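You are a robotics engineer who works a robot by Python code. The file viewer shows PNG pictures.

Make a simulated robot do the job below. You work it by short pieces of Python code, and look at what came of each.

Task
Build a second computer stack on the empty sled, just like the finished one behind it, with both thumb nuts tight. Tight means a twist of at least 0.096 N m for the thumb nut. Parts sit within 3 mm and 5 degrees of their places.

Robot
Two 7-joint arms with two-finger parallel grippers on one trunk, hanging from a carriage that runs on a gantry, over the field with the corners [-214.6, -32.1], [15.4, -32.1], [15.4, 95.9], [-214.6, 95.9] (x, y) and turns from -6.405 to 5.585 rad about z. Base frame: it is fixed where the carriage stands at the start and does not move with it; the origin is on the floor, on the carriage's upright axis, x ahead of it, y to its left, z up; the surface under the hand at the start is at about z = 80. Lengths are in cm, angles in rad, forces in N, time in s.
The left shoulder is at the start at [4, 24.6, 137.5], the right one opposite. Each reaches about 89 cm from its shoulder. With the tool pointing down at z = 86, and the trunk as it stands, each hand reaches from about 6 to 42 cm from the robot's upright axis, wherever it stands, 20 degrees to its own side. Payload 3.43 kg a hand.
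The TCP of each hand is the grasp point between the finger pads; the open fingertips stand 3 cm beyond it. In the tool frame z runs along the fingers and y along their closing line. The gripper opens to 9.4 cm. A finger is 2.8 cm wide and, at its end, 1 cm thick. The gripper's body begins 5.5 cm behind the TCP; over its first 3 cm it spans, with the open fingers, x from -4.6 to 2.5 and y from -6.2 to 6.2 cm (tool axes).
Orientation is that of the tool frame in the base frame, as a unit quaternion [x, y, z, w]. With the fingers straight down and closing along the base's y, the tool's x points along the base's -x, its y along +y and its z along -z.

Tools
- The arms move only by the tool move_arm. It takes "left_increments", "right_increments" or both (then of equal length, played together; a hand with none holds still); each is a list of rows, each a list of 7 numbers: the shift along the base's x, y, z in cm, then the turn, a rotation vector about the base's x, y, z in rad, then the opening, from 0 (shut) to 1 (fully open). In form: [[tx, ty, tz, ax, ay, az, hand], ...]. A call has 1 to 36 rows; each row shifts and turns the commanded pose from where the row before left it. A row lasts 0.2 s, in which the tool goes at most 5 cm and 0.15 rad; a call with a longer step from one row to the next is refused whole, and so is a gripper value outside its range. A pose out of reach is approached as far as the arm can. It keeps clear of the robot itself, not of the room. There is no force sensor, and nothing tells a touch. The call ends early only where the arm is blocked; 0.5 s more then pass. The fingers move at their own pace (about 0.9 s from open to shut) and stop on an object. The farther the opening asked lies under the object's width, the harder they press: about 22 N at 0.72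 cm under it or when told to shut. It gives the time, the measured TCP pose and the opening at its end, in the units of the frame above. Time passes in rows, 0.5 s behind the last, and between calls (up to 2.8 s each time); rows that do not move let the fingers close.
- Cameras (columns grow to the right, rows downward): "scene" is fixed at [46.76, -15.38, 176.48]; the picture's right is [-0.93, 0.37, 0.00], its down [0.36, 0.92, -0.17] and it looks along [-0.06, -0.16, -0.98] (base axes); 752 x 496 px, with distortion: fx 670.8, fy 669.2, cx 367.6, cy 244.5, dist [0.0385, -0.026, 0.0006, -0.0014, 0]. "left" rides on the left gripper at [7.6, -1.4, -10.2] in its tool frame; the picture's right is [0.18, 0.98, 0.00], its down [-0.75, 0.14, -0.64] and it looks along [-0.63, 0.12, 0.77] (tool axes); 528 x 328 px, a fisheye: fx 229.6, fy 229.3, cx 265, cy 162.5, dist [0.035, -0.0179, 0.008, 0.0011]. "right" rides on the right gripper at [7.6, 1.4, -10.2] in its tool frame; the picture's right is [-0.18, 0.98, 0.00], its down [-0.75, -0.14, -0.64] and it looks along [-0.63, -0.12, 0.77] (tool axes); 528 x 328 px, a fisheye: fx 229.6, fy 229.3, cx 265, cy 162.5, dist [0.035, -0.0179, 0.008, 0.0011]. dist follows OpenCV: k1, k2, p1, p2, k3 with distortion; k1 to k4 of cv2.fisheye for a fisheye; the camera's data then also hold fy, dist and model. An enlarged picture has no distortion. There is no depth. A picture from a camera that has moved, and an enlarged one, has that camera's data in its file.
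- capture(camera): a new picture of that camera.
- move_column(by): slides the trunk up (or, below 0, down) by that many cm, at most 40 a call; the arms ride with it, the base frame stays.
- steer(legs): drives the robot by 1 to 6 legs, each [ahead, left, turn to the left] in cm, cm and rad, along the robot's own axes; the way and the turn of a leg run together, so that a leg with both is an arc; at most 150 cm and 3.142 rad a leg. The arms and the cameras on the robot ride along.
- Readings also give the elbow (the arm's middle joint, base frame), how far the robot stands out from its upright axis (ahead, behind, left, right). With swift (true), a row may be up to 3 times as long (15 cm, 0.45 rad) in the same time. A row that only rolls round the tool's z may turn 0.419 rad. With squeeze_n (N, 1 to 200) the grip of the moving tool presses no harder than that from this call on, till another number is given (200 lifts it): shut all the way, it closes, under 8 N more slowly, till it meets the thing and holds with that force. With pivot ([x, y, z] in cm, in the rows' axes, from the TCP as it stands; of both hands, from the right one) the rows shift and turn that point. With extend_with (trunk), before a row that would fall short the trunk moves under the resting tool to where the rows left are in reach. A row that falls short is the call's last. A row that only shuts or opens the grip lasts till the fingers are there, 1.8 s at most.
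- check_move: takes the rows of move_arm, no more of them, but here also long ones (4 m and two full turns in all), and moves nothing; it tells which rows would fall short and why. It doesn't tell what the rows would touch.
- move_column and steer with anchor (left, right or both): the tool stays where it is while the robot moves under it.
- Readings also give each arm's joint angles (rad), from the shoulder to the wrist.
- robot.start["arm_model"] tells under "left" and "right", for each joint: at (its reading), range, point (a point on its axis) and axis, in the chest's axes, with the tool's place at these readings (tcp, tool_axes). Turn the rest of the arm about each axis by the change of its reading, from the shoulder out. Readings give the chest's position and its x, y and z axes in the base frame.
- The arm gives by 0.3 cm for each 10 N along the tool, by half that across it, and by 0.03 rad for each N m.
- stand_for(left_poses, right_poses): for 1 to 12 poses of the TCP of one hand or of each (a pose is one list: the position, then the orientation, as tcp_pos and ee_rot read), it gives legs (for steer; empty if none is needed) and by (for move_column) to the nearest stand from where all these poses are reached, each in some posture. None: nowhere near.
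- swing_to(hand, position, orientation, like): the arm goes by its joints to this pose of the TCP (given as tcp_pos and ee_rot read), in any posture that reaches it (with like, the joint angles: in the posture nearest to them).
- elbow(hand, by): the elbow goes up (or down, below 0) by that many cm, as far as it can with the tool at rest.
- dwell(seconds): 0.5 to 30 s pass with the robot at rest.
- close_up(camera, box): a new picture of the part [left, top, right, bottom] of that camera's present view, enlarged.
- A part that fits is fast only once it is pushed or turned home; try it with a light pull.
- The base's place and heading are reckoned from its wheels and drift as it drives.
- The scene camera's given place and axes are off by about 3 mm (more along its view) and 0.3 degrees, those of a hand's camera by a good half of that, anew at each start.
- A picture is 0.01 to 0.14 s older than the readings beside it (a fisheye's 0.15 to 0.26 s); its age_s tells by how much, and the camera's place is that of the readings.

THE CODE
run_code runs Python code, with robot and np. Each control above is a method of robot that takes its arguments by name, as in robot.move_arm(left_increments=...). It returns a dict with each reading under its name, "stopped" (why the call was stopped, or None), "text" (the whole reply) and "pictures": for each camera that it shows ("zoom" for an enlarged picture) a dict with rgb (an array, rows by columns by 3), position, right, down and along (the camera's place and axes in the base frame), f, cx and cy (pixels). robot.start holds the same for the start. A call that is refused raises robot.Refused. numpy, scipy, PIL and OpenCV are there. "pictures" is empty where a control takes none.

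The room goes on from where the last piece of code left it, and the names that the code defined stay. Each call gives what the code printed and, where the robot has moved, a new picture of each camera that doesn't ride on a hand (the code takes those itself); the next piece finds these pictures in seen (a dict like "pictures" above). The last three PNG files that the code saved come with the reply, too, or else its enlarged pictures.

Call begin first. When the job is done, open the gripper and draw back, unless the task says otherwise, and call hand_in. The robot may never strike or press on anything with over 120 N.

Request:
begin()

```text
The code runs in /workdir/runs/start0.
clock: 0.0
left_tcp_pos: [45.62, -8.19, 101.55]
left_ee_rot: [-0.001, 1.0, -0.001, 0.001]
left_width: 9.39
left_joint angles: [0.482, -0.218, -0.798, 1.47, 0.489, -2.004, 0.353]
left_elbow: [21.12, 15.02, 109.47]
right_tcp_pos: [36.23, -46.99, 108.03]
right_ee_rot: [0.001, 1.0, 0.0, 0.0]
right_width: 9.42
right_joint angles: [-0.483, 1.845, 0.201, 2.026, -1.201, 0.091, 2.136]
right_elbow: [11.32, -57.15, 144.73]
trunk travel left (down, up): [-60.8, 17.3]
robot x, y, heading: [-0.21, 0.05, -0.001]
stands out: [50.6, 9.4, 31.5, 64.9]
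chest position: [0.03, -0.05, 137.43]
chest axes: [[1.0, 0.0, 0.0], [0.0, 1.0, 0.0], [0.0, 0.0, 1.0]]
at 0 s; pictures: scene
```

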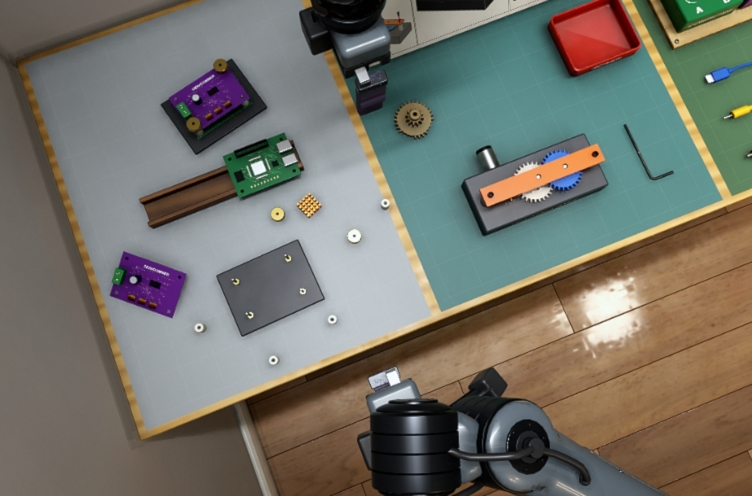

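```python
import numpy as np, cv2
from PIL import Image
print(robot.start.keys())
print({k:v for k,v in robot.start.items() if k not in('pictures','text')})
sc=robot.start['pictures']['scene']
print({k:v for k,v in sc.items() if k!='rgb'})
for b in ([150,40,290,170],[190,120,330,230],[205,225,345,345]):
    r=robot.close_up(camera='scene',box=b)
    print({k:(v if k!='rgb' else v.shape) for k,v in r['pictures']['zoom'].items()})
```

```text
dict_keys(['stopped', 'text', 'clock', 'left_tcp_pos', 'left_ee_rot', 'left_width', 'left_joint angles', 'left_elbow', 'right_tcp_pos', 'right_ee_rot', 'right_width', 'right_joint angles', 'right_elbow', 'trunk travel left (down, up)', 'robot x, y, heading', 'stands out', 'chest position', 'chest axes', 'pictures', 'arm_model'])
{'stopped': None, 'clock': 0.0, 'left_tcp_pos': [45.62, -8.19, 101.55], 'left_ee_rot': [-0.001, 1.0, -0.001, 0.001], 'left_width': 9.39, 'left_joint angles': [0.482, -0.218, -0.798, 1.47, 0.489, -2.004, 0.353], 'left_elbow': [21.12, 15.02, 109.47], 'right_tcp_pos': [36.23, -46.99, 108.03], 'right_ee_rot': [0.001, 1.0, 0.0, 0.0], 'right_width': 9.42, 'right_joint angles': [-0.483, 1.845, 0.201, 2.026, -1.201, 0.091, 2.136], 'right_elbow': [11.32, -57.15, 144.73], 'trunk travel left (down, up)': [-60.8, 17.3], 'robot x, y, heading': [-0.21, 0.05, -0.001], 'stands out': [50.6, 9.4, 31.5, 64.9], 'chest position': [0.03, -0.05, 137.43], 'chest axes': [[1.0, 0.0, 0.0], [0.0, 1.0, 0.0], [0.0, 0.0, 1.0]], 'arm_model': {'left': {'at': [0.48101, -0.21817, -0.79762, 1.46957, 0.48887, -2.00381, 0.35186], 'range': [[-1.15192, 2.96706], [-0.40143, 2.56563], [-2.56563, 2.56563], [0.03491, 2.51327], [-1.46608, 1.46608], [-2.00713, 2.00713], [-3.00197, 3.00197]], 'point': [[4.0, 17.32, 0.0], [4.0, 24.62, 0.0], [8.59, 22.42, -8.8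], [21.02, 15.1, -27.88], [38.96, -5.65, -20.23], [45.62, -8.09, -16.95], [45.62, -8.09, -22.45]], 'axis': [[0.0, -1.0, 0.0], [0.8865, 0.0, 0.4627], [-0.4517, 0.2164, 0.8655], [-0.7044, -0.6819, -0.1971], [-0.3941, 0.1447, 0.9076], [-0.3446, -0.9388, 0.0001], [-0.0001, 0.0001, 1.0]], 'slides': [False, False, False, False, False, False, False], 'tcp': [45.62, -8.09, -35.95], 'tool_axes': [[-1.0, -0.0001, -0.0001], [-0.0001, 1.0, -0.0001], [0.0001, -0.0001, -1.0]]}, 'right': {'at': [-0.48293, 1.84499, 0.20141, 2.02598, -1.20009, 0.09041, 2.13663], 'range': [[-1.15192, 2.96706], [-0.40143, 2.56563], [-2.56563, 2.56563], [0.03491, 2.51327], [-1.46608, 1.46608], [-2.00713, 2.00713], [-3.00197, 3.00197]], 'point': [[4.0, -17.32, 0.0], [4.0, -24.62, 0.0], [5.28, -34.4, 2.44], [11.25, -57.06, 7.24], [35.69, -46.34, -2.69], [36.07, -46.93, -10.48], [36.07, -46.93, -15.98]], 'axis': [[0.0, -1.0, 0.0], [-0.8857, 0.0, 0.4643], [0.1258, -0.9626, 0.2399], [0.2608, 0.2654, 0.9282], [0.5337, -0.8408, 0.0904], [0.8443, 0.5359, -0.0001], [0.0, -0.0001, -1.0]], 'slides': [False, False, False, False, False, False, False], 'tcp': [36.07, -46.94, -29.48], 'tool_axes': [[-1.0, 0.0003, 0.0], [0.0003, 1.0, -0.0001], [0.0, -0.0001, -1.0]]}}}
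{'position': array([ 46.76, -15.38, 176.48]), 'right': array([-0.9294,  0.3692,  0.    ]), 'down': array([ 0.3636,  0.9152, -0.1737]), 'along': array([-0.0641, -0.1615, -0.9848]), 'f': 670.8, 'cx': 367.6, 'cy': 244.5, 'fy': 669.2, 'dist': array([ 0.0385, -0.026 ,  0.0006, -0.0014,  0.    ]), 'model': 'radial', 'age_s': 0.095}
{'position': array([ 46.76, -15.38, 176.48]), 'right': array([-0.9294,  0.3692,  0.    ]), 'down': array([ 0.3636,  0.9152, -0.1737]), 'along': array([-0.0641, -0.1615, -0.9848]), 'f': 2567.2, 'cx': 937.7, 'cy': 781.7, 'age_s': 0.095, 'rgb': (497, 752, 3)}
{'position': array([ 46.76, -15.38, 176.48]), 'right': array([-0.9294,  0.3692,  0.    ]), 'down': array([ 0.3636,  0.9152, -0.1737]), 'along': array([-0.0641, -0.1615, -0.9848]), 'f': 3028.2, 'cx': 859.9, 'cy': 562.4, 'age_s': 0.095, 'rgb': (497, 752, 3)}
{'position': array([ 46.76, -15.38, 176.48]), 'right': array([-0.9294,  0.3692,  0.    ]), 'down': array([ 0.3636,  0.9152, -0.1737]), 'along': array([-0.0641, -0.1615, -0.9848]), 'f': 2775.9, 'cx': 758.0, 'cy': 80.8, 'age_s': 0.095, 'rgb': (497, 752, 3)}
at 0 s; pictures: 002_zoom.png, 003_zoom.png, 004_zoom.png
```

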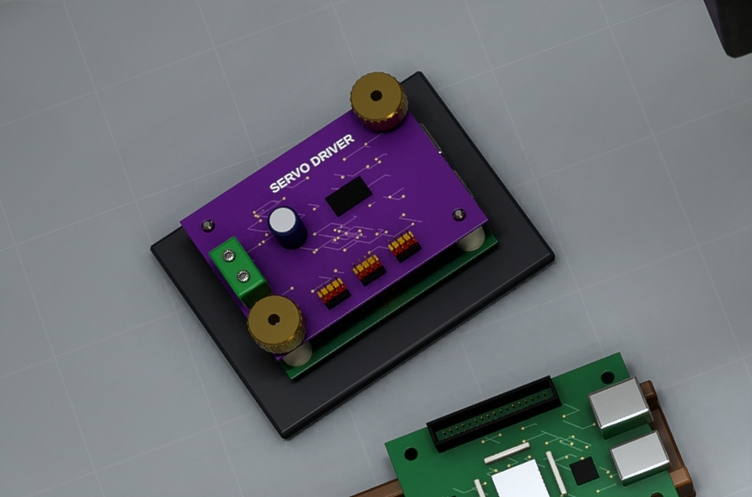

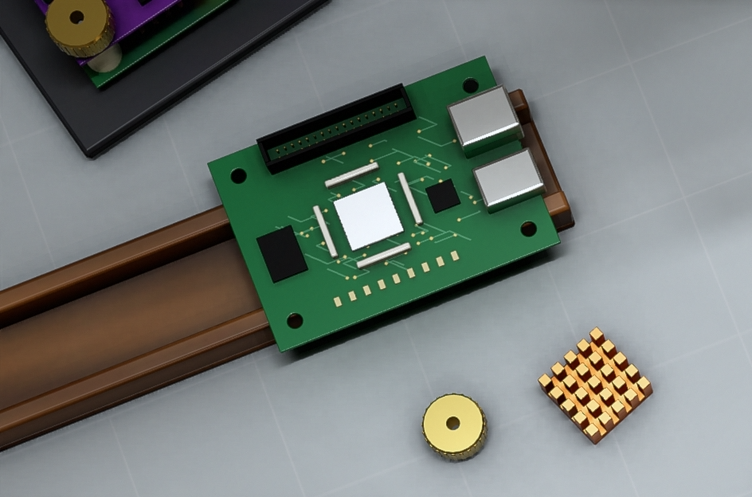

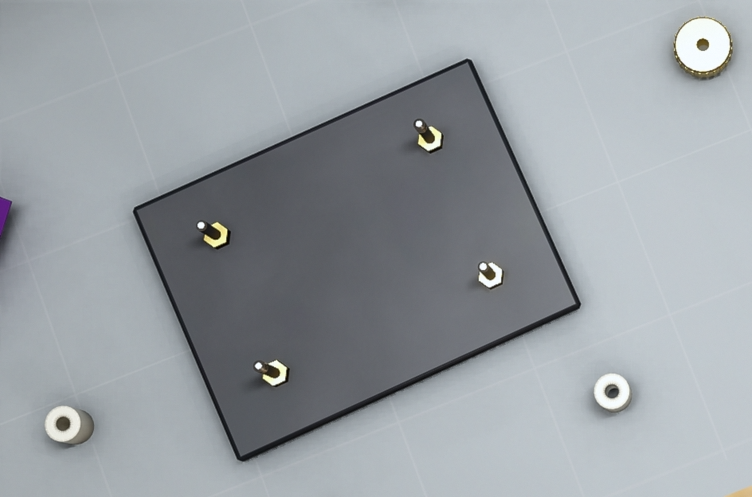

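```python
import json
from scipy.spatial.transform import Rotation as Rot
def ray(p,u,v):
    if 'dist' in p and p.get('dist') is not None:
        K=np.array([[p['f'],0,p['cx']],[0,p.get('fy',p['f']),p['cy']],[0,0,1.]])
        pt=np.array([[[u,v]]],float)
        if p['model']=='radial':
            x,y=cv2.undistortPoints(pt,K,np.array(p['dist'],float))[0,0]
        else:
            x,y=cv2.fisheye.undistortPoints(pt,K,np.array(p['dist'],float)[:4])[0,0]
    else:
        x=(u-p['cx'])/p['f'];y=(v-p['cy'])/p['f']
    d=x*np.array(p['right'])+y*np.array(p['down'])+np.array(p['along'])
    return d/np.linalg.norm(d)
def onz(p,u,v,z):
    d=ray(p,u,v);o=np.array(p['position'],float)
    return o+d*(z-o[2])/d[2]
def proj(p,P):
    q=np.array(P,float)-np.array(p['position'])
    c=np.array([q@np.array(p['right']),q@np.array(p['down']),q@np.array(p['along'])])
    if 'dist' in p and p.get('dist') is not None:
        K=np.array([[p['f'],0,p['cx']],[0,p.get('fy',p['f']),p['cy']],[0,0,1.]])
        if p['model']=='radial':
            return cv2.projectPoints(c.reshape(1,1,3),np.zeros(3),np.zeros(3),K,np.array(p['dist'],float))[0][0,0]
        return cv2.fisheye.projectPoints(c.reshape(1,1,3),np.zeros(3),np.zeros(3),K,np.array(p['dist'],float)[:4])[0][0,0]
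    return np.array([p['cx']+p['f']*c[0]/c[2],p['cy']+p['f']*c[1]/c[2]])
np.set_printoptions(precision=2,suppress=True)
for n,(u,v) in dict(fin=(210,100),green=(262,166),nut1=(278,214),hs=(309,205),nut2=(354,236),sp1=(385,203),sp2=(332,319),sp3=(273,360),sp4=(199,327),sled=(271,288),purple=(148,284),c1=(20,62),c2=(142,438),c3=(437,317)).items():
    print(n,onz(sc,u,v,81))
for b in ([100,235,220,345],[260,180,400,260],[180,290,350,380]):
    r=robot.close_up(camera='scene',box=b)
print(r['text'])
```

```text
fin [ 54.32 -60.2   81.  ]
green [ 50.65 -47.72  81.  ]
nut1 [ 50.99 -40.05  81.  ]
hs [ 46.33 -39.65  81.  ]
nut2 [ 41.91 -32.93  81.  ]
sp1 [ 35.9  -35.84  81.  ]
sp2 [ 49.19 -22.92  81.  ]
sp3 [ 58.92 -20.64  81.  ]
sp4 [ 66.99 -28.81  81.  ]
sled [ 55.69 -30.26  81.  ]
purple [ 71.7  -37.26  81.  ]
c1 [ 78.69 -76.21  81.  ]
c2 [ 79.07 -17.42  81.  ]
c3 [ 35.26 -17.69  81.  ]
4.44 times; it has an f, cx and cy of its own
at 0 s; pictures: 005_zoom.png, 006_zoom.png, 007_zoom.png
```

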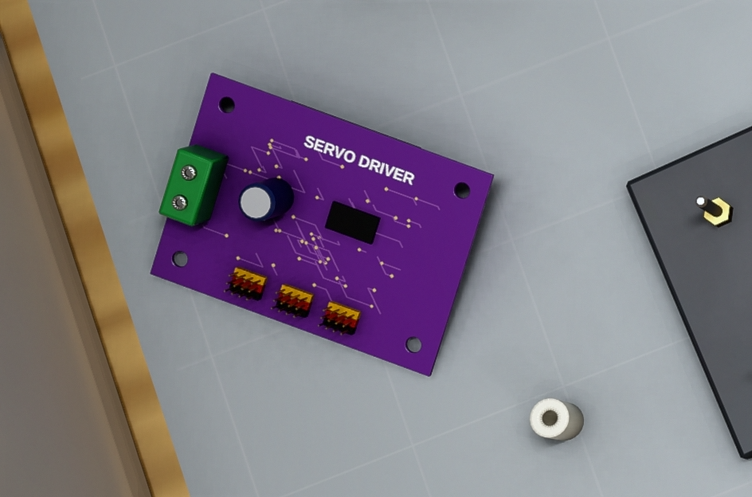

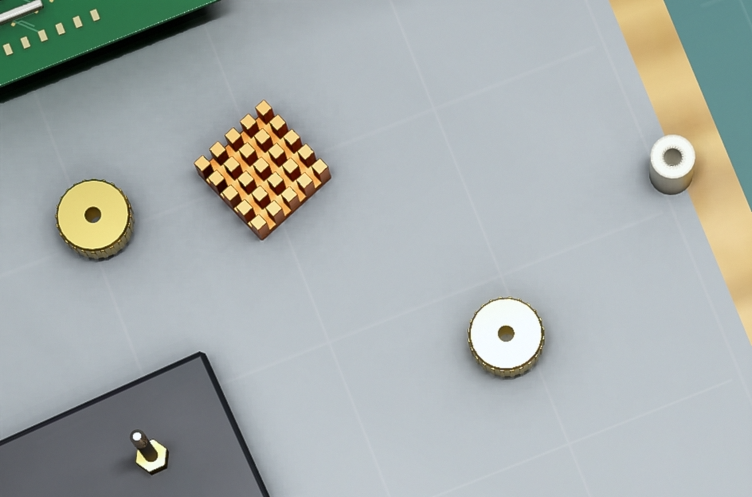

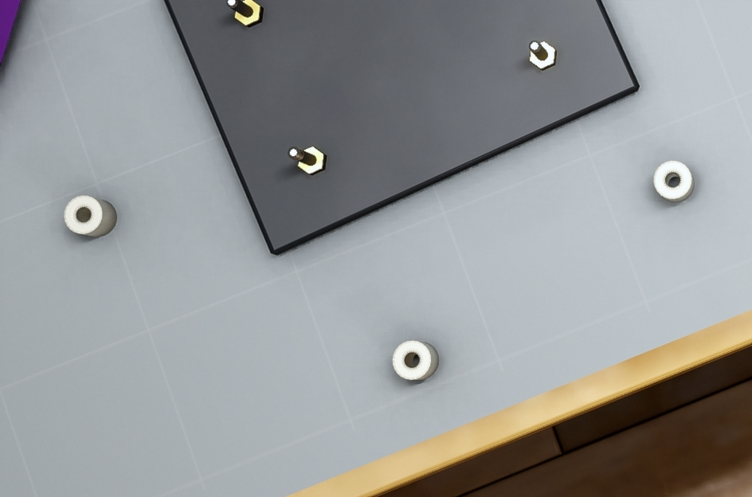

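```python
def save(p,name,scale=1):
    im=Image.fromarray(np.asarray(p['rgb'] if isinstance(p,dict) else p).astype(np.uint8))
    if scale!=1: im=im.resize((int(im.width*scale),int(im.height*scale)),Image.LANCZOS)
    im.save(name)
r=robot.capture(camera='left');pl=r['pictures']['left'];save(pl,'l.png',2)
print({k:v for k,v in pl.items() if k!='rgb'})
r=robot.capture(camera='right');pr=r['pictures']['right'];save(pr,'r.png',2)
print({k:v for k,v in pr.items() if k!='rgb'})
print(r['text'])
def quat(yaw):
    return (Rot.from_euler('z',yaw)*Rot.from_quat([0,1,0,0])).as_quat()
P=[[72,-37,83],[36,-36,83],[50,-48,85],[56,-30,85],[56,-30,100],[59,-20,83],[67,-29,83]]
for hand in('left','right'):
  for yaw in (0,-np.pi/2,np.pi/2):
    try:
        r=robot.stand_for(**{hand+'_poses':[list(p)+list(quat(yaw)) for p in P]})
        print(hand,yaw,r['text'])
    except Exception as e: print(hand,yaw,e)
```

```text
{'position': array([ 37.89,  -9.51, 111.75]), 'right': array([-0.18,  0.98,  0.  ]), 'down': array([0.75, 0.14, 0.64]), 'along': array([ 0.63,  0.12, -0.77]), 'f': 229.6, 'cx': 265.0, 'cy': 162.5, 'fy': 229.3, 'dist': array([ 0.04, -0.02,  0.01,  0.  ]), 'model': 'fisheye', 'age_s': 0.236}
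{'position': array([ 28.54, -45.5 , 118.27]), 'right': array([ 0.19,  0.98, -0.  ]), 'down': array([ 0.75, -0.14,  0.64]), 'along': array([ 0.63, -0.12, -0.77]), 'f': 229.6, 'cx': 265.0, 'cy': 162.5, 'fy': 229.3, 'dist': array([ 0.04, -0.02,  0.01,  0.  ]), 'model': 'fisheye', 'age_s': 0.203}
taken
left 0 legs: [[15.43, -31.82, 0.0], [0.0, 0.0, -0.262]]
by: -10.0
left -1.5707963267948966 legs: [[15.43, -31.82, 0.0], [0.0, 0.0, -0.262]]
by: -20.0
left 1.5707963267948966 legs: [[15.43, -31.82, 0.0], [0.0, 0.0, -0.262]]
by: -20.0
right 0 legs: [[15.43, 0.0, 0.0], [0.0, 0.0, 0.262]]
by: -10.0
right -1.5707963267948966 legs: [[15.43, 0.0, 0.0], [0.0, 0.0, 0.262]]
by: -10.0
right 1.5707963267948966 legs: [[15.43, 0.0, 0.0], [0.0, 0.0, 0.262]]
by: -10.0
at 0 s; pictures: scene, l.png, r.png
```

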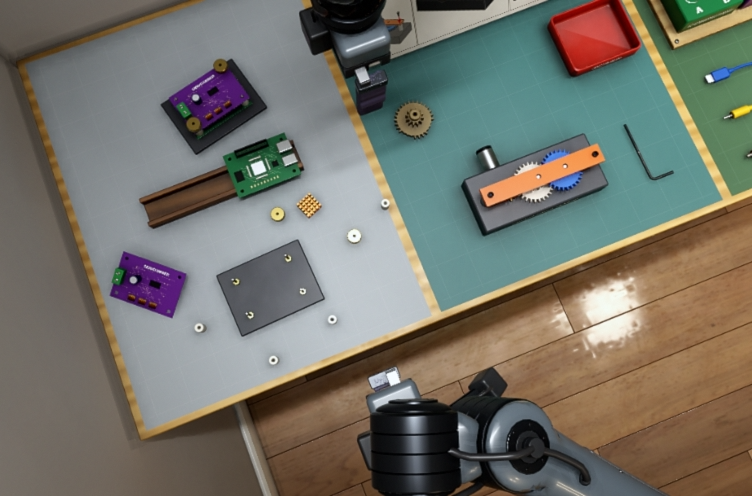

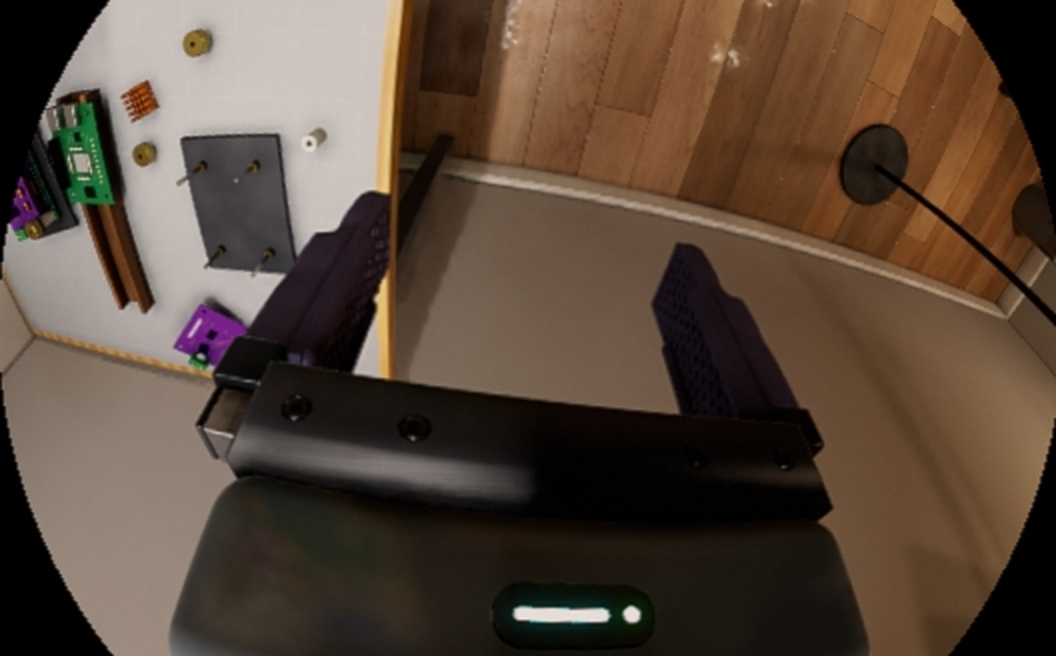

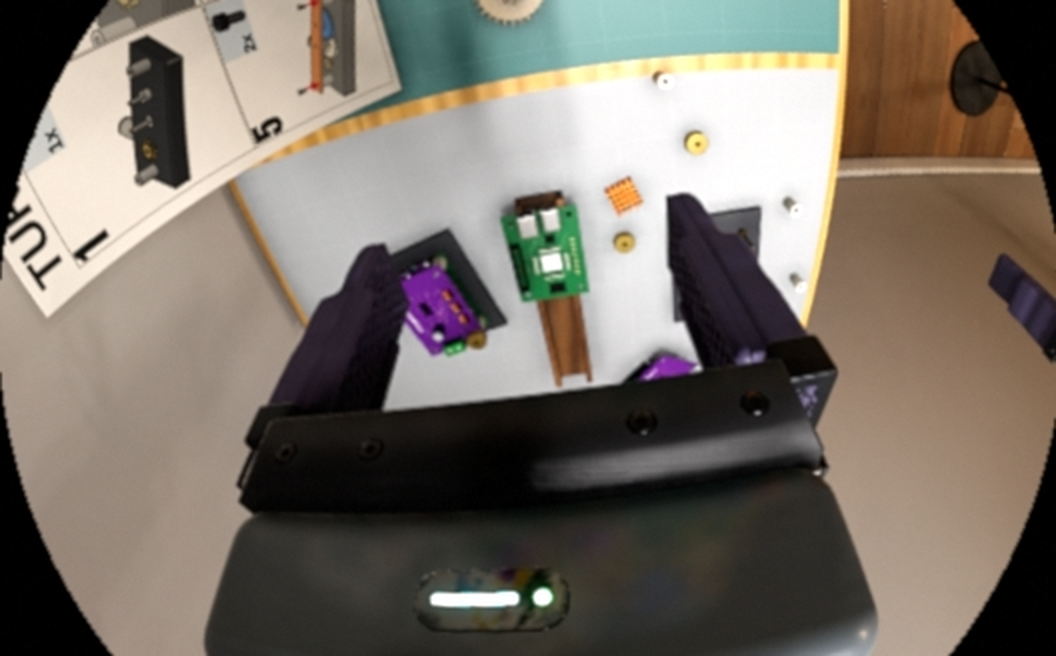

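```python
S={'last':robot.start}
def upd(r):
    if 'left_tcp_pos' in r: S['last']=r
    if r.get('stopped'): print('STOPPED:',r['stopped'])
    return r
def pose(h):
    r=S['last'];return np.array(r[h+'_tcp_pos'],float),Rot.from_quat(r[h+'_ee_rot'])
def Rdown(yaw): return Rot.from_euler('z',yaw)*Rot.from_quat([0,1,0,0])
def yawof(R):
    x=R.as_matrix()[:,0];return np.arctan2(-x[1],-x[0])
grip={'left':1.0,'right':1.0}
def rows_to(h,p=None,R=None,g=None,step=4.0,astep=0.12,start=None):
    p0,R0=start if start is not None else pose(h)
    dp=np.zeros(3) if p is None else np.array(p,float)-p0
    rv=np.zeros(3) if R is None else (R*R0.inv()).as_rotvec()
    n=int(max(1,np.ceil(np.linalg.norm(dp)/step),np.ceil(np.linalg.norm(rv)/astep)))
    gg=grip[h] if g is None else g
    return [list(map(float,list(dp/n)+list(rv/n)+[gg])) for _ in range(n)]
def play(h,rows,**kw):
    for i in range(0,len(rows),36):
        r=upd(robot.move_arm(**{h+'_increments':rows[i:i+36]},**kw))
        grip[h]=rows[min(i+35,len(rows)-1)][6]
        if r.get('stopped'): break
    return r
def show(h=None):
    r=S['last']
    for hh in ([h] if h else ['left','right']):
        p,R=pose(hh)
        print(hh,p,'yaw %.2f'%np.degrees(yawof(R)),'z',np.round(R.as_matrix()[:,2],3).tolist(),'w',r[hh+'_width'],'q',r[hh+'_joint angles'],'elb',r[hh+'_elbow'],'t',r['clock'])
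def go(h,p=None,R=None,g=None,step=4.0,astep=0.12,quiet=False,**kw):
    r=play(h,rows_to(h,p,R,g,step,astep),**kw)
    if not quiet: show(h)
    return r
def chk(h,p=None,R=None):
    r=robot.check_move(**{h+'_increments':rows_to(h,p,R)});print(r['text']);return r
chk('left',[40,12,108]);
go('left',[40,12,108])
chk('right',[36,-25,110]);
r=go('right',[36,-25,110])
print(r['text'])
```

```text
left hand would fall short: row 1, 2, 3, 4, 5, 6 (row 1: the arm would meet the robot's body; short by 3.0 cm and 0.0 rad; another posture of the arm reaches the last pose; with extend_with the robot looks for a place from which the rows are in reach)
left [ 45.4   -7.66 101.71] yaw 0.11 z [0.002, -0.002, -1.0] w 9.39 q [0.476, -0.206, -0.796, 1.491, 0.489, -2.012, 0.351] elb [20.96, 15.58, 109.68] t 0.7
every row is in reach
right [ 35.96 -24.9  110.1 ] yaw -0.11 z [-0.0, -0.002, -1.0] w 9.42 q [-0.86, 2.391, 0.649, 2.32, -0.962, 0.122, 2.941] elb [25.14, -46.32, 152.51] t 2.3
clock: 2.3
left_tcp_pos: [45.57, -7.62, 101.87]
left_ee_rot: [-0.001, 1.0, -0.001, 0.001]
left_width: 9.39
left_joint angles: [0.478, -0.206, -0.798, 1.491, 0.489, -2.016, 0.351]
left_elbow: [21.22, 15.34, 109.49]
right_tcp_pos: [35.96, -24.9, 110.1]
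right_ee_rot: [0.001, 1.0, -0.001, 0.0]
right_width: 9.42
right_joint angles: [-0.86, 2.391, 0.649, 2.32, -0.962, 0.122, 2.941]
right_elbow: [25.14, -46.32, 152.51]
right joints allow a turn about the tool's z of: [0.0, -5.934]
trunk travel left (down, up): [-60.8, 17.3]
robot x, y, heading: [-0.21, 0.05, -0.001]
stands out: [50.5, 9.4, 31.4, 54.4]
chest position: [0.02, -0.06, 137.43]
chest axes: [[1.0, -0.0001, -0.0001], [0.0001, 1.0, -0.0001], [0.0001, 0.0001, 1.0]]
at 2 s; pictures: scene
```

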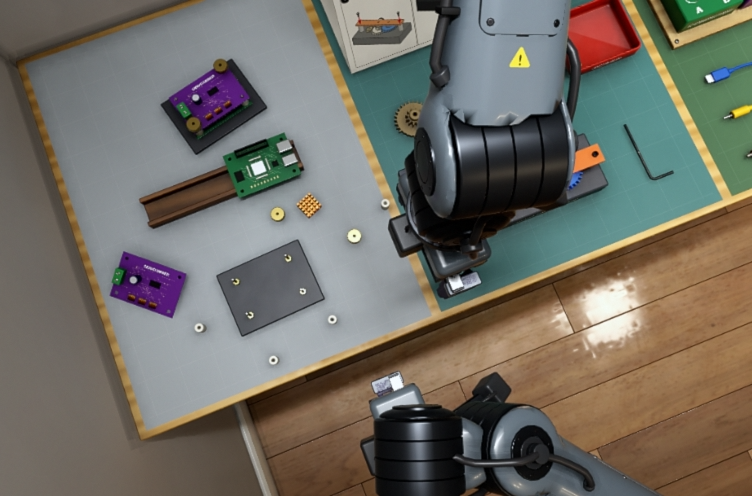

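```python
from scipy.optimize import least_squares
AM=robot.start['arm_model']
def fk(h,q,pts=False):
    m=AM[h];R=np.eye(3);t=np.zeros(3);out=[]
    for i in range(7):
        a=np.array(m['axis'][i]);a=a/np.linalg.norm(a);c=np.array(m['point'][i])
        out.append(R@c+t)
        Ri=Rot.from_rotvec(a*(q[i]-m['at'][i])).as_matrix()
        t=R@(c-Ri@c)+t;R=R@Ri
    p=R@np.array(m['tcp'])+t;Rt=R@np.array(m['tool_axes']).T
    return (p,Rt,np.array(out)) if pts else (p,Rt)
for h in('left','right'):
    p,Rt,o=fk(h,S['last'][h+'_joint angles'],True);print(p+S['last']['chest position'],S['last'][h+'_tcp_pos']);print(o+S['last']['chest position'])
def ik(h,P,R,stand,q0,w=0.05):
    x,y,th,cz=stand
    Rc=Rot.from_euler('z',th).as_matrix()
    Pl=Rc.T@(np.array(P)-[x,y,cz]);Rl=Rc.T@R.as_matrix()
    rg=np.array(AM[h]['range']);mid=rg.mean(1);hw=(rg[:,1]-rg[:,0])/2
    def f(q):
        p,Rt=fk(h,q)
        return np.r_[(p-Pl),30*Rot.from_matrix(Rt@Rl.T).as_rotvec(),w*((q-mid)/hw)**3]
    s=least_squares(f,np.clip(q0,rg[:,0]+1e-3,rg[:,1]-1e-3),bounds=(rg[:,0],rg[:,1]),max_nfev=60)
    p,Rt,o=fk(h,s.x,True)
    return s.x,np.linalg.norm(s.fun[:6]),(Rc@o.T).T+[x,y,cz]
for h,q0 in (('left',[0.483,1.845,-0.2,2.0,1.2,0.09,-1]),('left',[-0.483,1.845,-0.2,2.0,1.2,-0.09,-1]),('right',[-0.483,1.845,0.2,2.0,-1.2,0.09,2])):
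  for stand in ([15.4,-15,-0.4,127],):
    for P,yaw in (([55.7,-30.3,85],0),([71.7,-37.3,84],-0.72),([50.6,-47.7,86],0),([36,-36,84],0),([55.7,-30.3,100],0),([59,-20.6,84],0)):
        q,e,o=ik(h,P,Rdown(yaw),stand,q0);print(h,P,q,'%.2f'%e,o[3])
```

```text
[ 45.51  -7.68 101.71] [45.57, -7.62, 101.87]
[[  4.02  17.26 137.43]
 [  4.02  24.56 137.43]
 [  8.6   22.48 128.59]
 [ 21.01  15.44 109.4 ]
 [ 38.88  -5.26 117.34]
 [ 45.5   -7.68 120.71]
 [ 45.5   -7.68 115.21]]
[ 35.91 -24.99 110.03] [35.96, -24.9, 110.1]
[[  4.02 -17.38 137.43]
 [  4.02 -24.68 137.43]
 [  9.65 -31.61 142.28]
 [ 25.39 -46.4  152.55]
 [ 35.01 -24.72 136.8 ]
 [ 35.93 -24.92 129.03]
 [ 35.92 -24.94 123.53]]
left [55.7, -30.3, 85] [-1.15  2.57  0.77  2.14 -0.66 -0.01 -2.88] 16.56 [ 60.9   10.54 136.98]
left [71.7, -37.3, 84] [-1.15  2.57  0.92  2.1  -0.8  -0.07 -3.  ] 30.64 [ 60.8   10.29 137.39]
left [50.6, -47.7, 86] [-1.15  2.57  0.92  2.17 -0.61  0.02 -2.8 ] 29.32 [ 60.8   10.29 137.39]
left [36, -36, 84] [-1.15  2.57  0.84  2.43 -0.6  -0.11 -2.67] 25.47 [ 60.85  10.41 137.18]
left [55.7, -30.3, 100] [-1.15  2.57  1.13  2.12 -1.01  0.16 -2.77] 10.43 [ 60.64  10.05 137.97]
left [59, -20.6, 84] [-1.15  2.57  0.63  2.1  -0.64 -0.03 -2.96] 10.47 [ 60.95  10.81 136.66]
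left [55.7, -30.3, 85] [-1.15  2.57  0.77  2.14 -0.66 -0.01 -2.88] 16.56 [ 60.9   10.54 136.98]
left [71.7, -37.3, 84] [ 0.76 -0.23 -0.21  0.81 -0.61 -1.6   0.6 ] 0.00 [ 48.3  -11.21 105.27]
left [50.6, -47.7, 86] [-1.15  2.57  0.92  2.17 -0.61  0.02 -2.8 ] 29.32 [ 60.8   10.29 137.39]
left [36, -36, 84] [-1.15  2.57  0.84  2.43 -0.6  -0.11 -2.67] 25.47 [ 60.85  10.41 137.18]
left [55.7, -30.3, 100] [-1.15  2.57  1.13  2.12 -1.01  0.16 -2.77] 10.43 [ 60.64  10.05 137.97]
left [59, -20.6, 84] [-1.15  2.57  0.63  2.1  -0.64 -0.03 -2.96] 10.47 [ 60.95  10.81 136.66]
right [55.7, -30.3, 85] [-1.15  2.57  0.8   2.16 -0.65 -0.01  2.62] 18.74 [ 28.79 -65.39 137.06]
right [71.7, -37.3, 84] [-1.15  2.57  0.76  1.86 -0.57  0.12  3.  ] 24.70 [ 28.76 -65.45 136.97]
right [50.6, -47.7, 86] [-1.15  2.57  0.63  2.01 -0.68  0.03  2.46] 7.27 [ 28.6  -65.68 136.65]
right [36, -36, 84] [-1.15  2.57  0.57  2.41 -0.62 -0.24  2.67] 9.85 [ 28.52 -65.78 136.52]
right [55.7, -30.3, 100] [-1.15  2.57  1.14  2.14 -0.97  0.15  2.73] 12.77 [ 28.94 -64.89 138.  ]
right [59, -20.6, 84] [-1.15  2.57  0.86  2.2  -0.6  -0.01  2.68] 26.41 [ 28.84 -65.29 137.22]
at 2 s; pictures: none, as the robot has not moved
```

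```python
rng=np.random.default_rng(0)
def iks(h,P,R,stand,n=10):
    rg=np.array(AM[h]['range']);out=[]
    for k in range(n):
        q0=rg[:,0]+(rg[:,1]-rg[:,0])*(0.15+0.7*rng.random(7))
        q,e,o=ik(h,P,R,stand,q0,w=0.3)
        if e<0.3 and not any(np.abs(q-a[0]).max()<0.15 for a in out):
            out.append((q,np.minimum(q-rg[:,0],rg[:,1]-q)[:6].min(),o[3]))
    return sorted(out,key=lambda a:-a[1])
import time;t=time.time()
for stand in ([15.4,-15,-0.4,127],[15.4,-15,-0.8,127],[15.4,-25,-0.4,120],[15.4,-5,0,120]):
  print(stand)
  for h in ('left','right'):
    for P,yaw in (([55.7,-30.3,85],0),([71.7,-37.3,84],-0.72),([50.6,-47.7,86],0)):
        for a in iks(h,P,Rdown(yaw),stand,6)[:2]: print(' ',h,P,a[0],'%.2f'%a[1],a[2])
print(time.time()-t)
```

```text
[15.4, -15, -0.4, 127]
  left [55.7, -30.3, 85] [ 0.25 -0.03 -0.68  1.69  0.39 -1.93  0.7 ] 0.07 [37.51 -0.86 94.89]
  left [71.7, -37.3, 84] [ 0.89 -0.2  -0.26  0.61 -0.97 -1.47  0.97] 0.21 [ 51.17 -11.43 108.47]
  right [55.7, -30.3, 85] [ 1.47  0.07 -1.94  1.5  -1.19 -0.07  2.61] 0.28 [ 40.74 -51.94 122.59]
  right [55.7, -30.3, 85] [ 0.29 -0.08 -0.73  1.62  0.41 -1.92 -0.06] 0.09 [ 22.23 -39.49  95.45]
  right [71.7, -37.3, 84] [ 0.91 -0.24 -0.3   0.57 -0.84 -1.45  1.53] 0.16 [ 38.41 -41.64 109.24]
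  right [50.6, -47.7, 86] [ 1.54  0.55 -1.99  1.75 -1.15 -0.1   2.35] 0.32 [ 31.49 -65.08 124.67]
  right [50.6, -47.7, 86] [ 0.16  0.08 -0.35  1.83  0.34 -1.98 -0.38] 0.03 [ 16.57 -44.15  94.09]
[15.4, -15, -0.8, 127]
  left [55.7, -30.3, 85] [ 1.58  0.63 -2.11  1.96 -1.07 -0.19 -2.63] 0.40 [ 68.77  -9.18 125.64]
  left [71.7, -37.3, 84] [ 1.43  0.56 -1.87  1.28 -1.17 -0.01  2.38] 0.29 [ 67.75 -11.32 121.77]
  left [71.7, -37.3, 84] [ 0.4   0.05 -0.13  1.43  0.38 -1.84 -0.19] 0.17 [ 47.94 -11.18  96.97]
  left [50.6, -47.7, 86] [ 1.62  0.1  -2.13  1.46 -1.02  0.11 -2.53] 0.44 [ 59.96 -24.72 127.06]
  left [50.6, -47.7, 86] [ 0.36 -0.08 -0.61  1.55  0.43 -1.92  0.99] 0.09 [ 42.65 -13.98  96.41]
  right [55.7, -30.3, 85] [ 0.37 -0.38 -0.89  1.27  0.27 -1.8  -0.11] 0.02 [ 20.14 -33.76  99.23]
  right [50.6, -47.7, 86] [ 1.52 -0.   -1.98  1.31 -1.16  0.05  2.1 ] 0.31 [ 26.12 -57.23 123.95]
  right [50.6, -47.7, 86] [ 0.41 -0.16 -0.67  1.45  0.45 -1.89 -0.55] 0.12 [ 16.38 -41.06  97.51]
[15.4, -25, -0.4, 120]
  left [55.7, -30.3, 85] [ 1.82  0.39 -2.16  2.02 -1.03  0.01 -2.75] 0.40 [ 61.97  -6.66 126.42]
  left [71.7, -37.3, 84] [ 1.63  0.23 -2.02  1.25 -1.18  0.19  2.29] 0.29 [ 61.63 -12.29 120.77]
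  left [71.7, -37.3, 84] [ 0.55 -0.06 -0.38  1.41  0.38 -1.97 -0.31] 0.04 [ 45.86 -14.74  92.72]
  left [50.6, -47.7, 86] [ 1.81 -0.12 -2.09  1.59 -1.02  0.23 -2.6 ] 0.28 [ 56.16 -22.88 126.39]
  right [55.7, -30.3, 85] [ 1.64 -0.17 -1.91  1.49 -1.22  0.09  2.83] 0.24 [ 43.13 -54.23 121.08]
  right [71.7, -37.3, 84] [ 1.11 -0.4  -0.36  0.37 -1.2  -1.41  2.03] 0.00 [ 41.59 -47.34 108.88]
[15.4, -5, 0, 120]
  right [55.7, -30.3, 85] [ 1.71  0.87 -2.03  2.05 -1.21 -0.08  2.72] 0.25 [ 43.27 -53.78 121.92]
  right [71.7, -37.3, 84] [ 0.48  0.12  0.04  1.49  0.21 -1.99  0.44] 0.02 [ 37.64 -33.64  91.56]
  right [50.6, -47.7, 86] [ 2.09 -0.07  2.4   2.12  0.66  0.09  2.84] 0.16 [ 50.07 -29.32 134.71]
  right [50.6, -47.7, 86] [ 1.55  1.42 -1.8   2.06 -1.36 -0.12  2.2 ] 0.11 [ 27.32 -62.69 119.14]
12.15714430809021
at 2 s; pictures: none, as the robot has not moved
```

```python
qn=[1.6,0.5,-2.0,1.8,-1.1,0,0]
def marg(h,q):
    rg=np.array(AM[h]['range']);return np.minimum(q-rg[:,0],rg[:,1]-q)[:6].min()
for stand in ([15.4,-20,-0.6,122],[15.4,-20,-0.6,128],[12,-25,-0.6,122],[15.4,-20,-0.8,122]):
    print(stand)
    for P,yaw in (([55.7,-30.3,85],np.pi),([71.7,-37.3,84],np.pi-0.72),([50.6,-47.7,86],np.pi),([36,-36,84],np.pi),([55.7,-30.3,100],np.pi),([59,-20.6,84],np.pi),([54,-52,92],np.pi/2)):
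        q,e,o=ik('left',P,Rdown(yaw),stand,qn,w=0.3);print(' ',P,q,'%.2f %.2f'%(e,marg('left',q)),o[3])
cur=[0,0,0,137.4]
for P in ([40,15,105],[42,5,105],[38,20,110]):
    q,e,o=ik('left',P,Rdown(np.pi/2),cur,qn,w=0.3);print(' ',P,q,'%.2f %.2f'%(e,marg('left',q)),o[3])
```

```text
[15.4, -20, -0.6, 122]
  [55.7, -30.3, 85] [ 1.7   0.53 -2.09  2.02 -1.12 -0.09  0.48] 0.00 0.35 [ 66.15  -7.08 124.46]
  [71.7, -37.3, 84] [ 1.62  0.39 -2.05  1.32 -1.13  0.16 -0.73] 0.00 0.34 [ 65.17 -11.78 122.17]
  [50.6, -47.7, 86] [ 1.7   0.01 -2.04  1.54 -1.1   0.14  0.56] 0.00 0.36 [ 59.06 -23.13 124.9 ]
  [36, -36, 84] [ 1.67 -0.03 -2.05  2.09 -1.1  -0.14  1.09] 0.00 0.37 [ 58.29 -24.17 123.88]
  [55.7, -30.3, 100] [ 2.14  0.55 -2.09  2.18 -1.13  0.29  0.6 ] 0.00 0.33 [ 63.    -4.26 137.11]
  [59, -20.6, 84] [ 1.63  0.87 -2.06  2.14 -1.17 -0.2   0.25] 0.00 0.29 [ 66.     4.57 121.99]
  [54, -52, 92] [ 1.82 -0.07 -2.07  1.35 -1.12  0.35 -1.1 ] 0.00 0.33 [ 56.79 -24.84 128.93]
[15.4, -20, -0.6, 128]
  [55.7, -30.3, 85] [ 1.51  0.53 -2.04  1.91 -1.11 -0.21  0.37] 0.00 0.36 [ 66.06  -7.14 124.63]
  [71.7, -37.3, 84] [ 1.45  0.36 -1.97  1.19 -1.12  0.06 -0.83] 0.00 0.35 [ 64.56 -12.48 122.97]
  [50.6, -47.7, 86] [ 1.52  0.   -2.02  1.42 -1.12  0.02  0.46] 0.00 0.34 [ 58.9  -23.32 125.02]
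  [36, -36, 84] [ 1.47 -0.01 -2.08  1.96 -1.13 -0.28  0.96] 0.00 0.34 [ 58.47 -23.47 122.99]
  [55.7, -30.3, 100] [ 1.97  0.54 -2.1   2.14 -1.12  0.13  0.57] 0.00 0.34 [ 64.74  -5.78 138.51]
  [59, -20.6, 84] [ 1.4   0.86 -1.96  2.02 -1.14 -0.32  0.13] 0.00 0.33 [ 65.6    4.44 122.69]
  [54, -52, 92] [ 1.66 -0.08 -2.05  1.26 -1.13  0.23 -1.17] 0.00 0.32 [ 57.13 -25.46 129.61]
[12, -25, -0.6, 122]
  [55.7, -30.3, 85] [ 1.69  0.72 -2.08  2.06 -1.15 -0.12  0.32] 0.00 0.32 [ 63.16  -5.58 123.67]
  [71.7, -37.3, 84] [ 1.62  0.52 -2.05  1.35 -1.14  0.14 -0.84] 0.00 0.33 [ 62.77 -12.5  122.05]
  [50.6, -47.7, 86] [ 1.72  0.17 -2.06  1.68 -1.09  0.09  0.52] 0.00 0.37 [ 58.77 -23.41 125.48]
  [36, -36, 84] [ 1.68  0.14 -2.1   2.23 -1.09 -0.22  1.04] 0.00 0.29 [ 58.32 -24.41 124.07]
  [55.7, -30.3, 100] [ 2.17  0.72 -2.14  2.22 -1.19  0.26  0.45] 0.00 0.27 [ 60.06  -3.23 135.85]
  [59, -20.6, 84] [ 1.59  1.07 -2.    2.12 -1.21 -0.2   0.04] 0.00 0.26 [ 60.73   5.83 121.09]
  [54, -52, 92] [ 1.85  0.09 -2.08  1.51 -1.1   0.3  -1.12] 0.00 0.37 [ 56.76 -25.31 129.79]
[15.4, -20, -0.8, 122]
  [55.7, -30.3, 85] [ 1.68  0.8  -2.08  2.19 -1.17 -0.18  0.56] 0.00 0.30 [ 69.75  -8.38 123.19]
  [71.7, -37.3, 84] [ 1.63  0.72 -2.03  1.56 -1.15  0.05 -0.65] 0.00 0.32 [ 69.42 -11.25 122.22]
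  [50.6, -47.7, 86] [ 1.72  0.25 -2.07  1.74 -1.09  0.07  0.7 ] 0.00 0.37 [ 63.27 -25.53 125.6 ]
  [36, -36, 84] [ 1.68  0.11 -2.09  2.21 -1.09 -0.21  1.25] 0.00 0.30 [ 60.25 -29.33 124.06]
  [55.7, -30.3, 100] [ 2.19  0.81 -2.13  2.35 -1.22  0.24  0.69] 0.00 0.16 [ 67.13  -5.28 135.37]
  [59, -20.6, 84] [ 1.52  1.19 -1.96  2.29 -1.24 -0.3   0.28] 0.01 0.22 [ 68.19   4.66 120.08]
  [54, -52, 92] [ 1.86  0.2  -2.09  1.59 -1.1   0.27 -0.96] 0.00 0.37 [ 61.58 -26.46 130.07]
  [40, 15, 105] [ 1.85  0.55 -2.11  2.07 -1.12  0.03 -1.68] 0.00 0.35 [ 33.64  39.93 144.09]
  [42, 5, 105] [ 1.84  0.24 -2.08  1.87 -1.08  0.12 -1.55] 0.00 0.39 [ 36.79  30.03 144.7 ]
  [38, 20, 110] [ 2.01  0.72 -2.13  2.22 -1.17  0.1  -1.71] 0.00 0.29 [ 29.27  45.1  147.38]
at 2 s; pictures: none, as the robot has not moved
```

```python
print('lamp',onz(pl,875/2,165/2,0),onz(pr,975/2,78/2,0))
print('wall base',onz(pl,700/2,215/2,0),onz(pl,500/2,172/2,0),onz(pr,900/2,165/2,0))
print('sign',onz(seen['scene'],353,72,80.5),onz(seen['scene'],430,47,80.5))
r=robot.capture(camera='right');pr=r['pictures']['right'];save(pr,'r.png',2)
```

```text
lamp [50.81 96.85  0.  ] [50.63 95.06  0.  ]
wall base [82.27 47.05  0.  ] [81.46 -9.05  0.  ] [81.74 65.18  0.  ]
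sign [ 32.72 -56.72  80.5 ] [ 20.29 -56.15  80.5 ]
at 2 s; pictures: r.png
```

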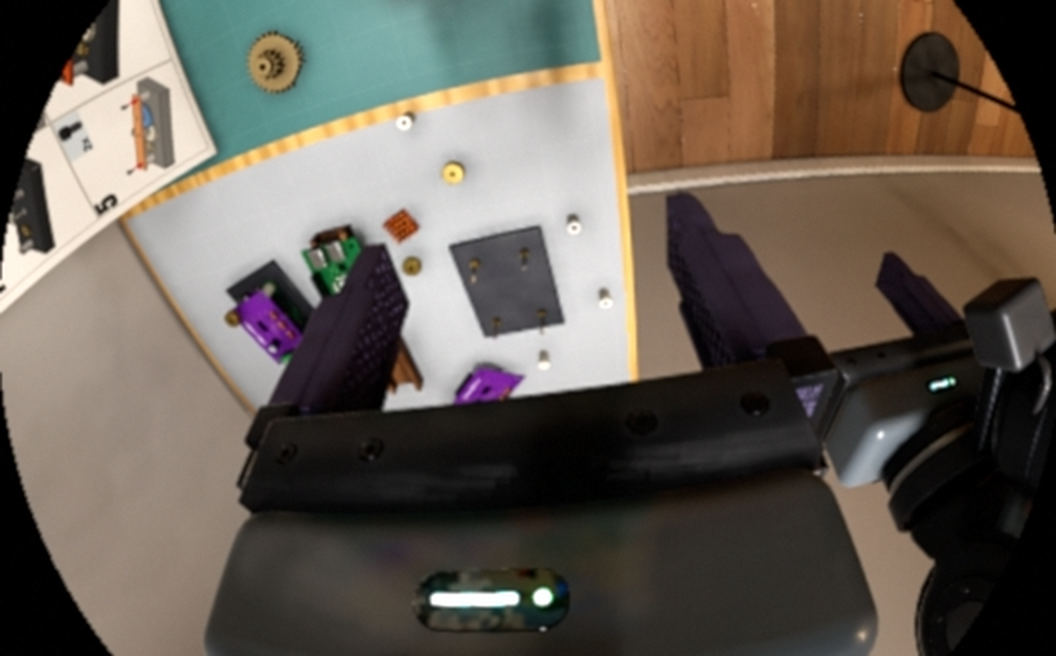

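```python
try:
    r=upd(robot.swing_to(hand='left',position=[42,10,106],orientation=list(map(float,Rdown(np.pi/2).as_quat())),like=[1.85,0.4,-2.1,2.0,-1.1,0.08,-1.6]))
    print(r['text'])
except robot.Refused as e: print('refused',e)
show()
```

```text
clock: 5.8
left_tcp_pos: [42.06, 10.02, 105.9]
left_ee_rot: [-0.707, 0.707, 0.001, -0.001]
left_width: 9.39
left_joint angles: [1.843, 0.398, -2.063, 1.95, -1.126, 0.098, -1.63]
left_elbow: [35.21, 35.26, 144.68]
right_tcp_pos: [35.96, -24.94, 110.12]
right_ee_rot: [0.001, 1.0, 0.0, 0.0]
right_width: 9.42
right_joint angles: [-0.86, 2.381, 0.658, 2.321, -0.972, 0.124, 2.937]
right_elbow: [25.36, -46.57, 152.31]
trunk travel left (down, up): [-60.8, 17.3]
robot x, y, heading: [-0.21, 0.05, -0.001]
stands out: [48.2, 9.4, 42.6, 54.7]
chest position: [0.11, 0.03, 137.32]
chest axes: [[1.0, 0.0, 0.0], [0.0, 1.0, 0.0], [0.0, 0.0, 1.0]]
left [ 42.06  10.02 105.9 ] yaw 90.00 z [-0.003, 0.0, -1.0] w 9.39 q [1.843, 0.398, -2.063, 1.95, -1.126, 0.098, -1.63] elb [35.21, 35.26, 144.68] t 5.8
right [ 35.96 -24.94 110.12] yaw -0.11 z [0.0, 0.0, -1.0] w 9.42 q [-0.86, 2.381, 0.658, 2.321, -0.972, 0.124, 2.937] elb [25.36, -46.57, 152.31] t 5.8
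at 6 s; pictures: scene
```

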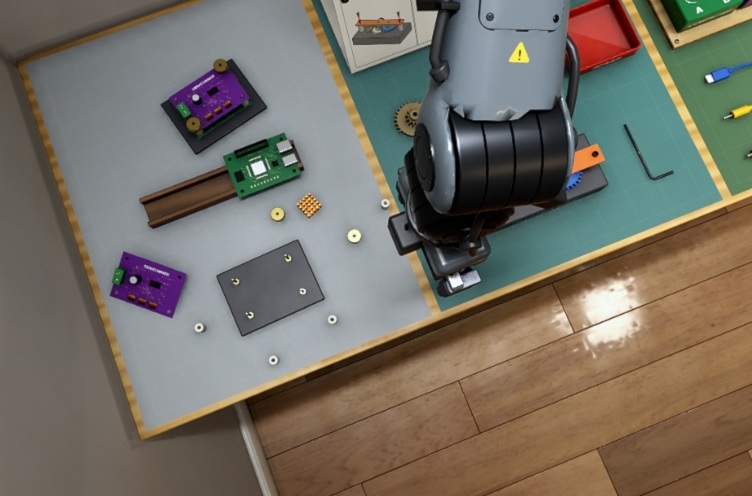

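```python
stand=[15.4,-14,-0.75,126]
for P,yaw in (([55.7,-30.3,85],np.pi),([71.7,-37.3,84],np.pi-0.72),([50.6,-47.7,86],np.pi),([36,-36,84],np.pi),([55.7,-30.3,100],np.pi),([59,-20.6,84],np.pi),([54,-52,92],np.pi/2),([54,-60,95],np.pi/2)):
    q,e,o=ik('left',P,Rdown(yaw),stand,qn,w=0.3);print(' ',P,q,'%.2f %.2f'%(e,marg('left',q)),o[3])
for P in ([22,-45,105],[26,-42,103],[18,-45,105]):
  for yaw in (0,np.pi):
    for a in iks('right',P,Rdown(yaw),stand,10)[:3]: print(' ',P,yaw,a[0],'%.2f'%a[1],a[2])
```

```text
[55.7, -30.3, 85] [ 1.57  0.56 -2.05  1.91 -1.11 -0.15  0.5 ] 0.00 0.35 [ 67.82  -7.97 124.54]
  [71.7, -37.3, 84] [ 1.5   0.44 -1.99  1.21 -1.13  0.1  -0.73] 0.00 0.34 [ 66.33 -11.81 122.59]
  [50.6, -47.7, 86] [ 1.57  0.04 -2.03  1.35 -1.12  0.1   0.52] 0.00 0.34 [ 58.86 -23.04 124.71]
  [36, -36, 84] [ 1.54  0.01 -2.06  1.9  -1.11 -0.18  1.04] 0.00 0.35 [ 58.16 -23.62 123.6 ]
  [55.7, -30.3, 100] [ 2.03  0.57 -2.11  2.11 -1.14  0.19  0.66] 0.00 0.33 [ 66.19  -5.92 137.83]
  [59, -20.6, 84] [ 1.47  0.89 -1.99  2.06 -1.15 -0.28  0.3 ] 0.00 0.31 [ 68.87   3.43 122.41]
  [54, -52, 92] [ 1.7  -0.05 -2.08  1.17 -1.14  0.31 -1.13] 0.00 0.33 [ 56.66 -24.89 128.8 ]
  [54, -60, 95] [ 1.74 -0.4  -2.48  0.71 -0.93  0.81 -1.08] 0.07 0.00 [ 47.11 -30.42 128.81]
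at 6 s; pictures: none, as the robot has not moved
```

```python
print('sign corners from right cam pics')
r=chk('right',[36,-20,124],Rdown(1.3))
```

```text
sign corners from right cam pics
every row is in reach
at 6 s; pictures: scene
```

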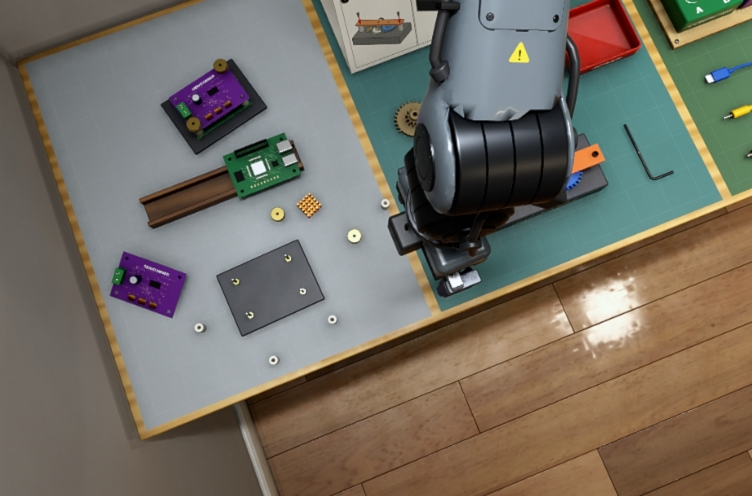

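```python
Z0={}
for n,b in dict(fin=[155,62,275,142],green=[205,126,325,206],sled=[208,238,334,336],purple=[92,244,212,324],nuts=[260,180,385,262]).items():
    Z0[n]=robot.close_up(camera='scene',box=b)['pictures']['zoom']
r=go('right',[36,-20,122],Rdown(1.3))
print(r['text'])
r=robot.capture(camera='right');pr2=r['pictures']['right'];save(pr2,'r.png',2)
```

```text
right [ 35.66 -19.84 121.8 ] yaw 74.47 z [-0.001, 0.004, -1.0] w 9.42 q [-0.668, 2.44, 0.909, 2.335, -1.103, 0.463, 1.789] elb [22.6, -44.42, 157.69] t 8.6
clock: 8.6
left_tcp_pos: [42.08, 10.05, 105.93]
left_ee_rot: [0.708, -0.707, 0.0, 0.001]
left_width: 9.39
left_joint angles: [1.841, 0.4, -2.063, 1.95, -1.124, 0.096, -1.63]
left_elbow: [35.21, 35.26, 144.68]
right_tcp_pos: [35.66, -19.84, 121.8]
right_ee_rot: [-0.605, 0.796, 0.002, 0.001]
right_width: 9.42
right_joint angles: [-0.668, 2.44, 0.909, 2.335, -1.103, 0.463, 1.789]
right_elbow: [22.6, -44.42, 157.69]
right joints allow a turn about the tool's z of: [1.222, -4.712]
trunk travel left (down, up): [-60.8, 17.3]
robot x, y, heading: [-0.21, 0.05, -0.001]
stands out: [48.2, 9.4, 42.6, 52.7]
chest position: [0.07, -0.03, 137.4]
chest axes: [[1.0, 0.0, 0.0], [0.0, 1.0, 0.0], [0.0, 0.0, 1.0]]
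at 9 s; pictures: scene, r.png
```

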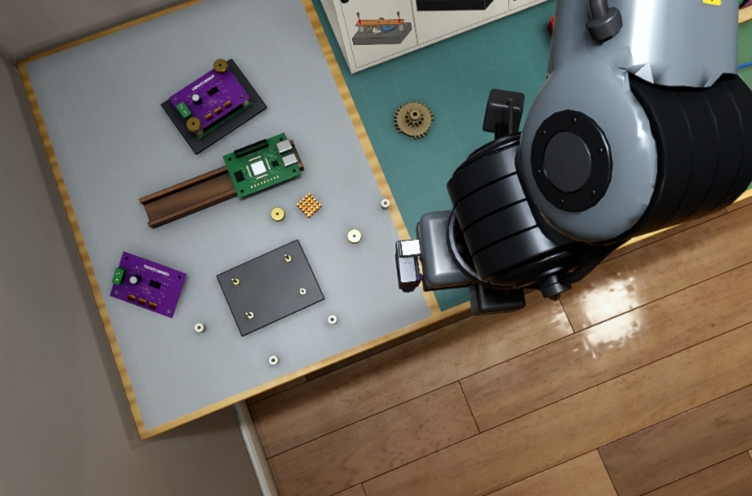

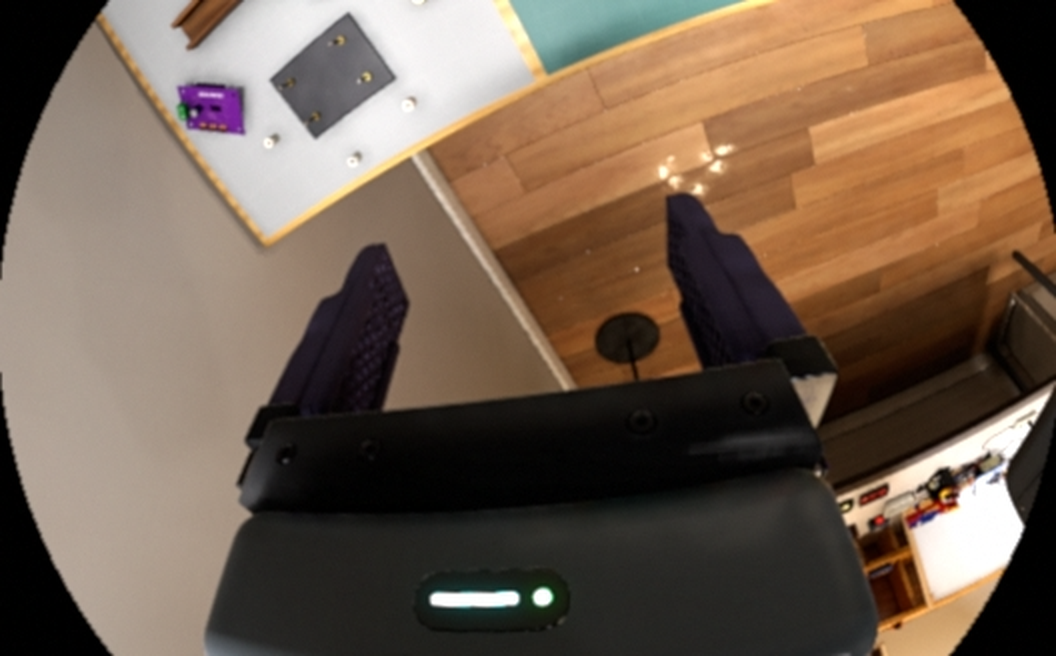

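```python
r=upd(robot.steer(legs=[[15.0,-14,0],[0,0,-0.75]]));print(r['text'])
r=upd(robot.move_column(by=-9));print(r['text'])
r=robot.capture(camera='left');pl=r['pictures']['left'];save(pl,'l.png',2)
r=robot.capture(camera='right');pr2=r['pictures']['right'];save(pr2,'r.png',2)
```

```text
clock: 12.2
left_tcp_pos: [53.15, -34.73, 105.98]
left_ee_rot: [-0.403, 0.915, 0.0, 0.0]
left_width: 9.39
left_joint angles: [1.841, 0.398, -2.063, 1.95, -1.126, 0.096, -1.63]
left_elbow: [65.28, -11.76, 144.65]
right_tcp_pos: [28.22, -52.5, 121.87]
right_ee_rot: [-0.274, 0.962, 0.0, 0.001]
right_width: 9.42
right_joint angles: [-0.668, 2.438, 0.909, 2.339, -1.103, 0.459, 1.791]
right_elbow: [1.89, -61.56, 158.0]
trunk travel left (down, up): [-60.7, 17.4]
robot x, y, heading: [15.58, -13.8, -0.744]
stands out: [48.2, 9.4, 42.6, 52.7]
chest position: [15.35, -13.77, 137.4]
chest axes: [[0.7356, -0.6774, 0.0], [0.6774, 0.7356, 0.0001], [-0.0001, -0.0001, 1.0]]
clock: 13.9
left_tcp_pos: [53.07, -34.89, 97.11]
left_ee_rot: [-0.403, 0.915, 0.0, -0.001]
left_width: 9.39
left_joint angles: [1.841, 0.398, -2.065, 1.95, -1.122, 0.096, -1.628]
left_elbow: [65.32, -12.06, 135.71]
right_tcp_pos: [28.13, -52.66, 112.74]
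right_ee_rot: [-0.273, 0.962, 0.001, 0.002]
right_width: 9.42
right_joint angles: [-0.668, 2.438, 0.908, 2.339, -1.101, 0.457, 1.791]
right_elbow: [1.68, -61.71, 148.7]
trunk travel left (down, up): [-51.7, 26.4]
robot x, y, heading: [15.58, -13.8, -0.745]
stands out: [48.2, 9.4, 42.6, 52.7]
chest position: [15.39, -13.86, 128.55]
chest axes: [[0.7354, -0.6777, 0.0001], [0.6777, 0.7354, 0.0], [-0.0001, 0.0001, 1.0]]
at 14 s; pictures: scene, l.png, r.png
```

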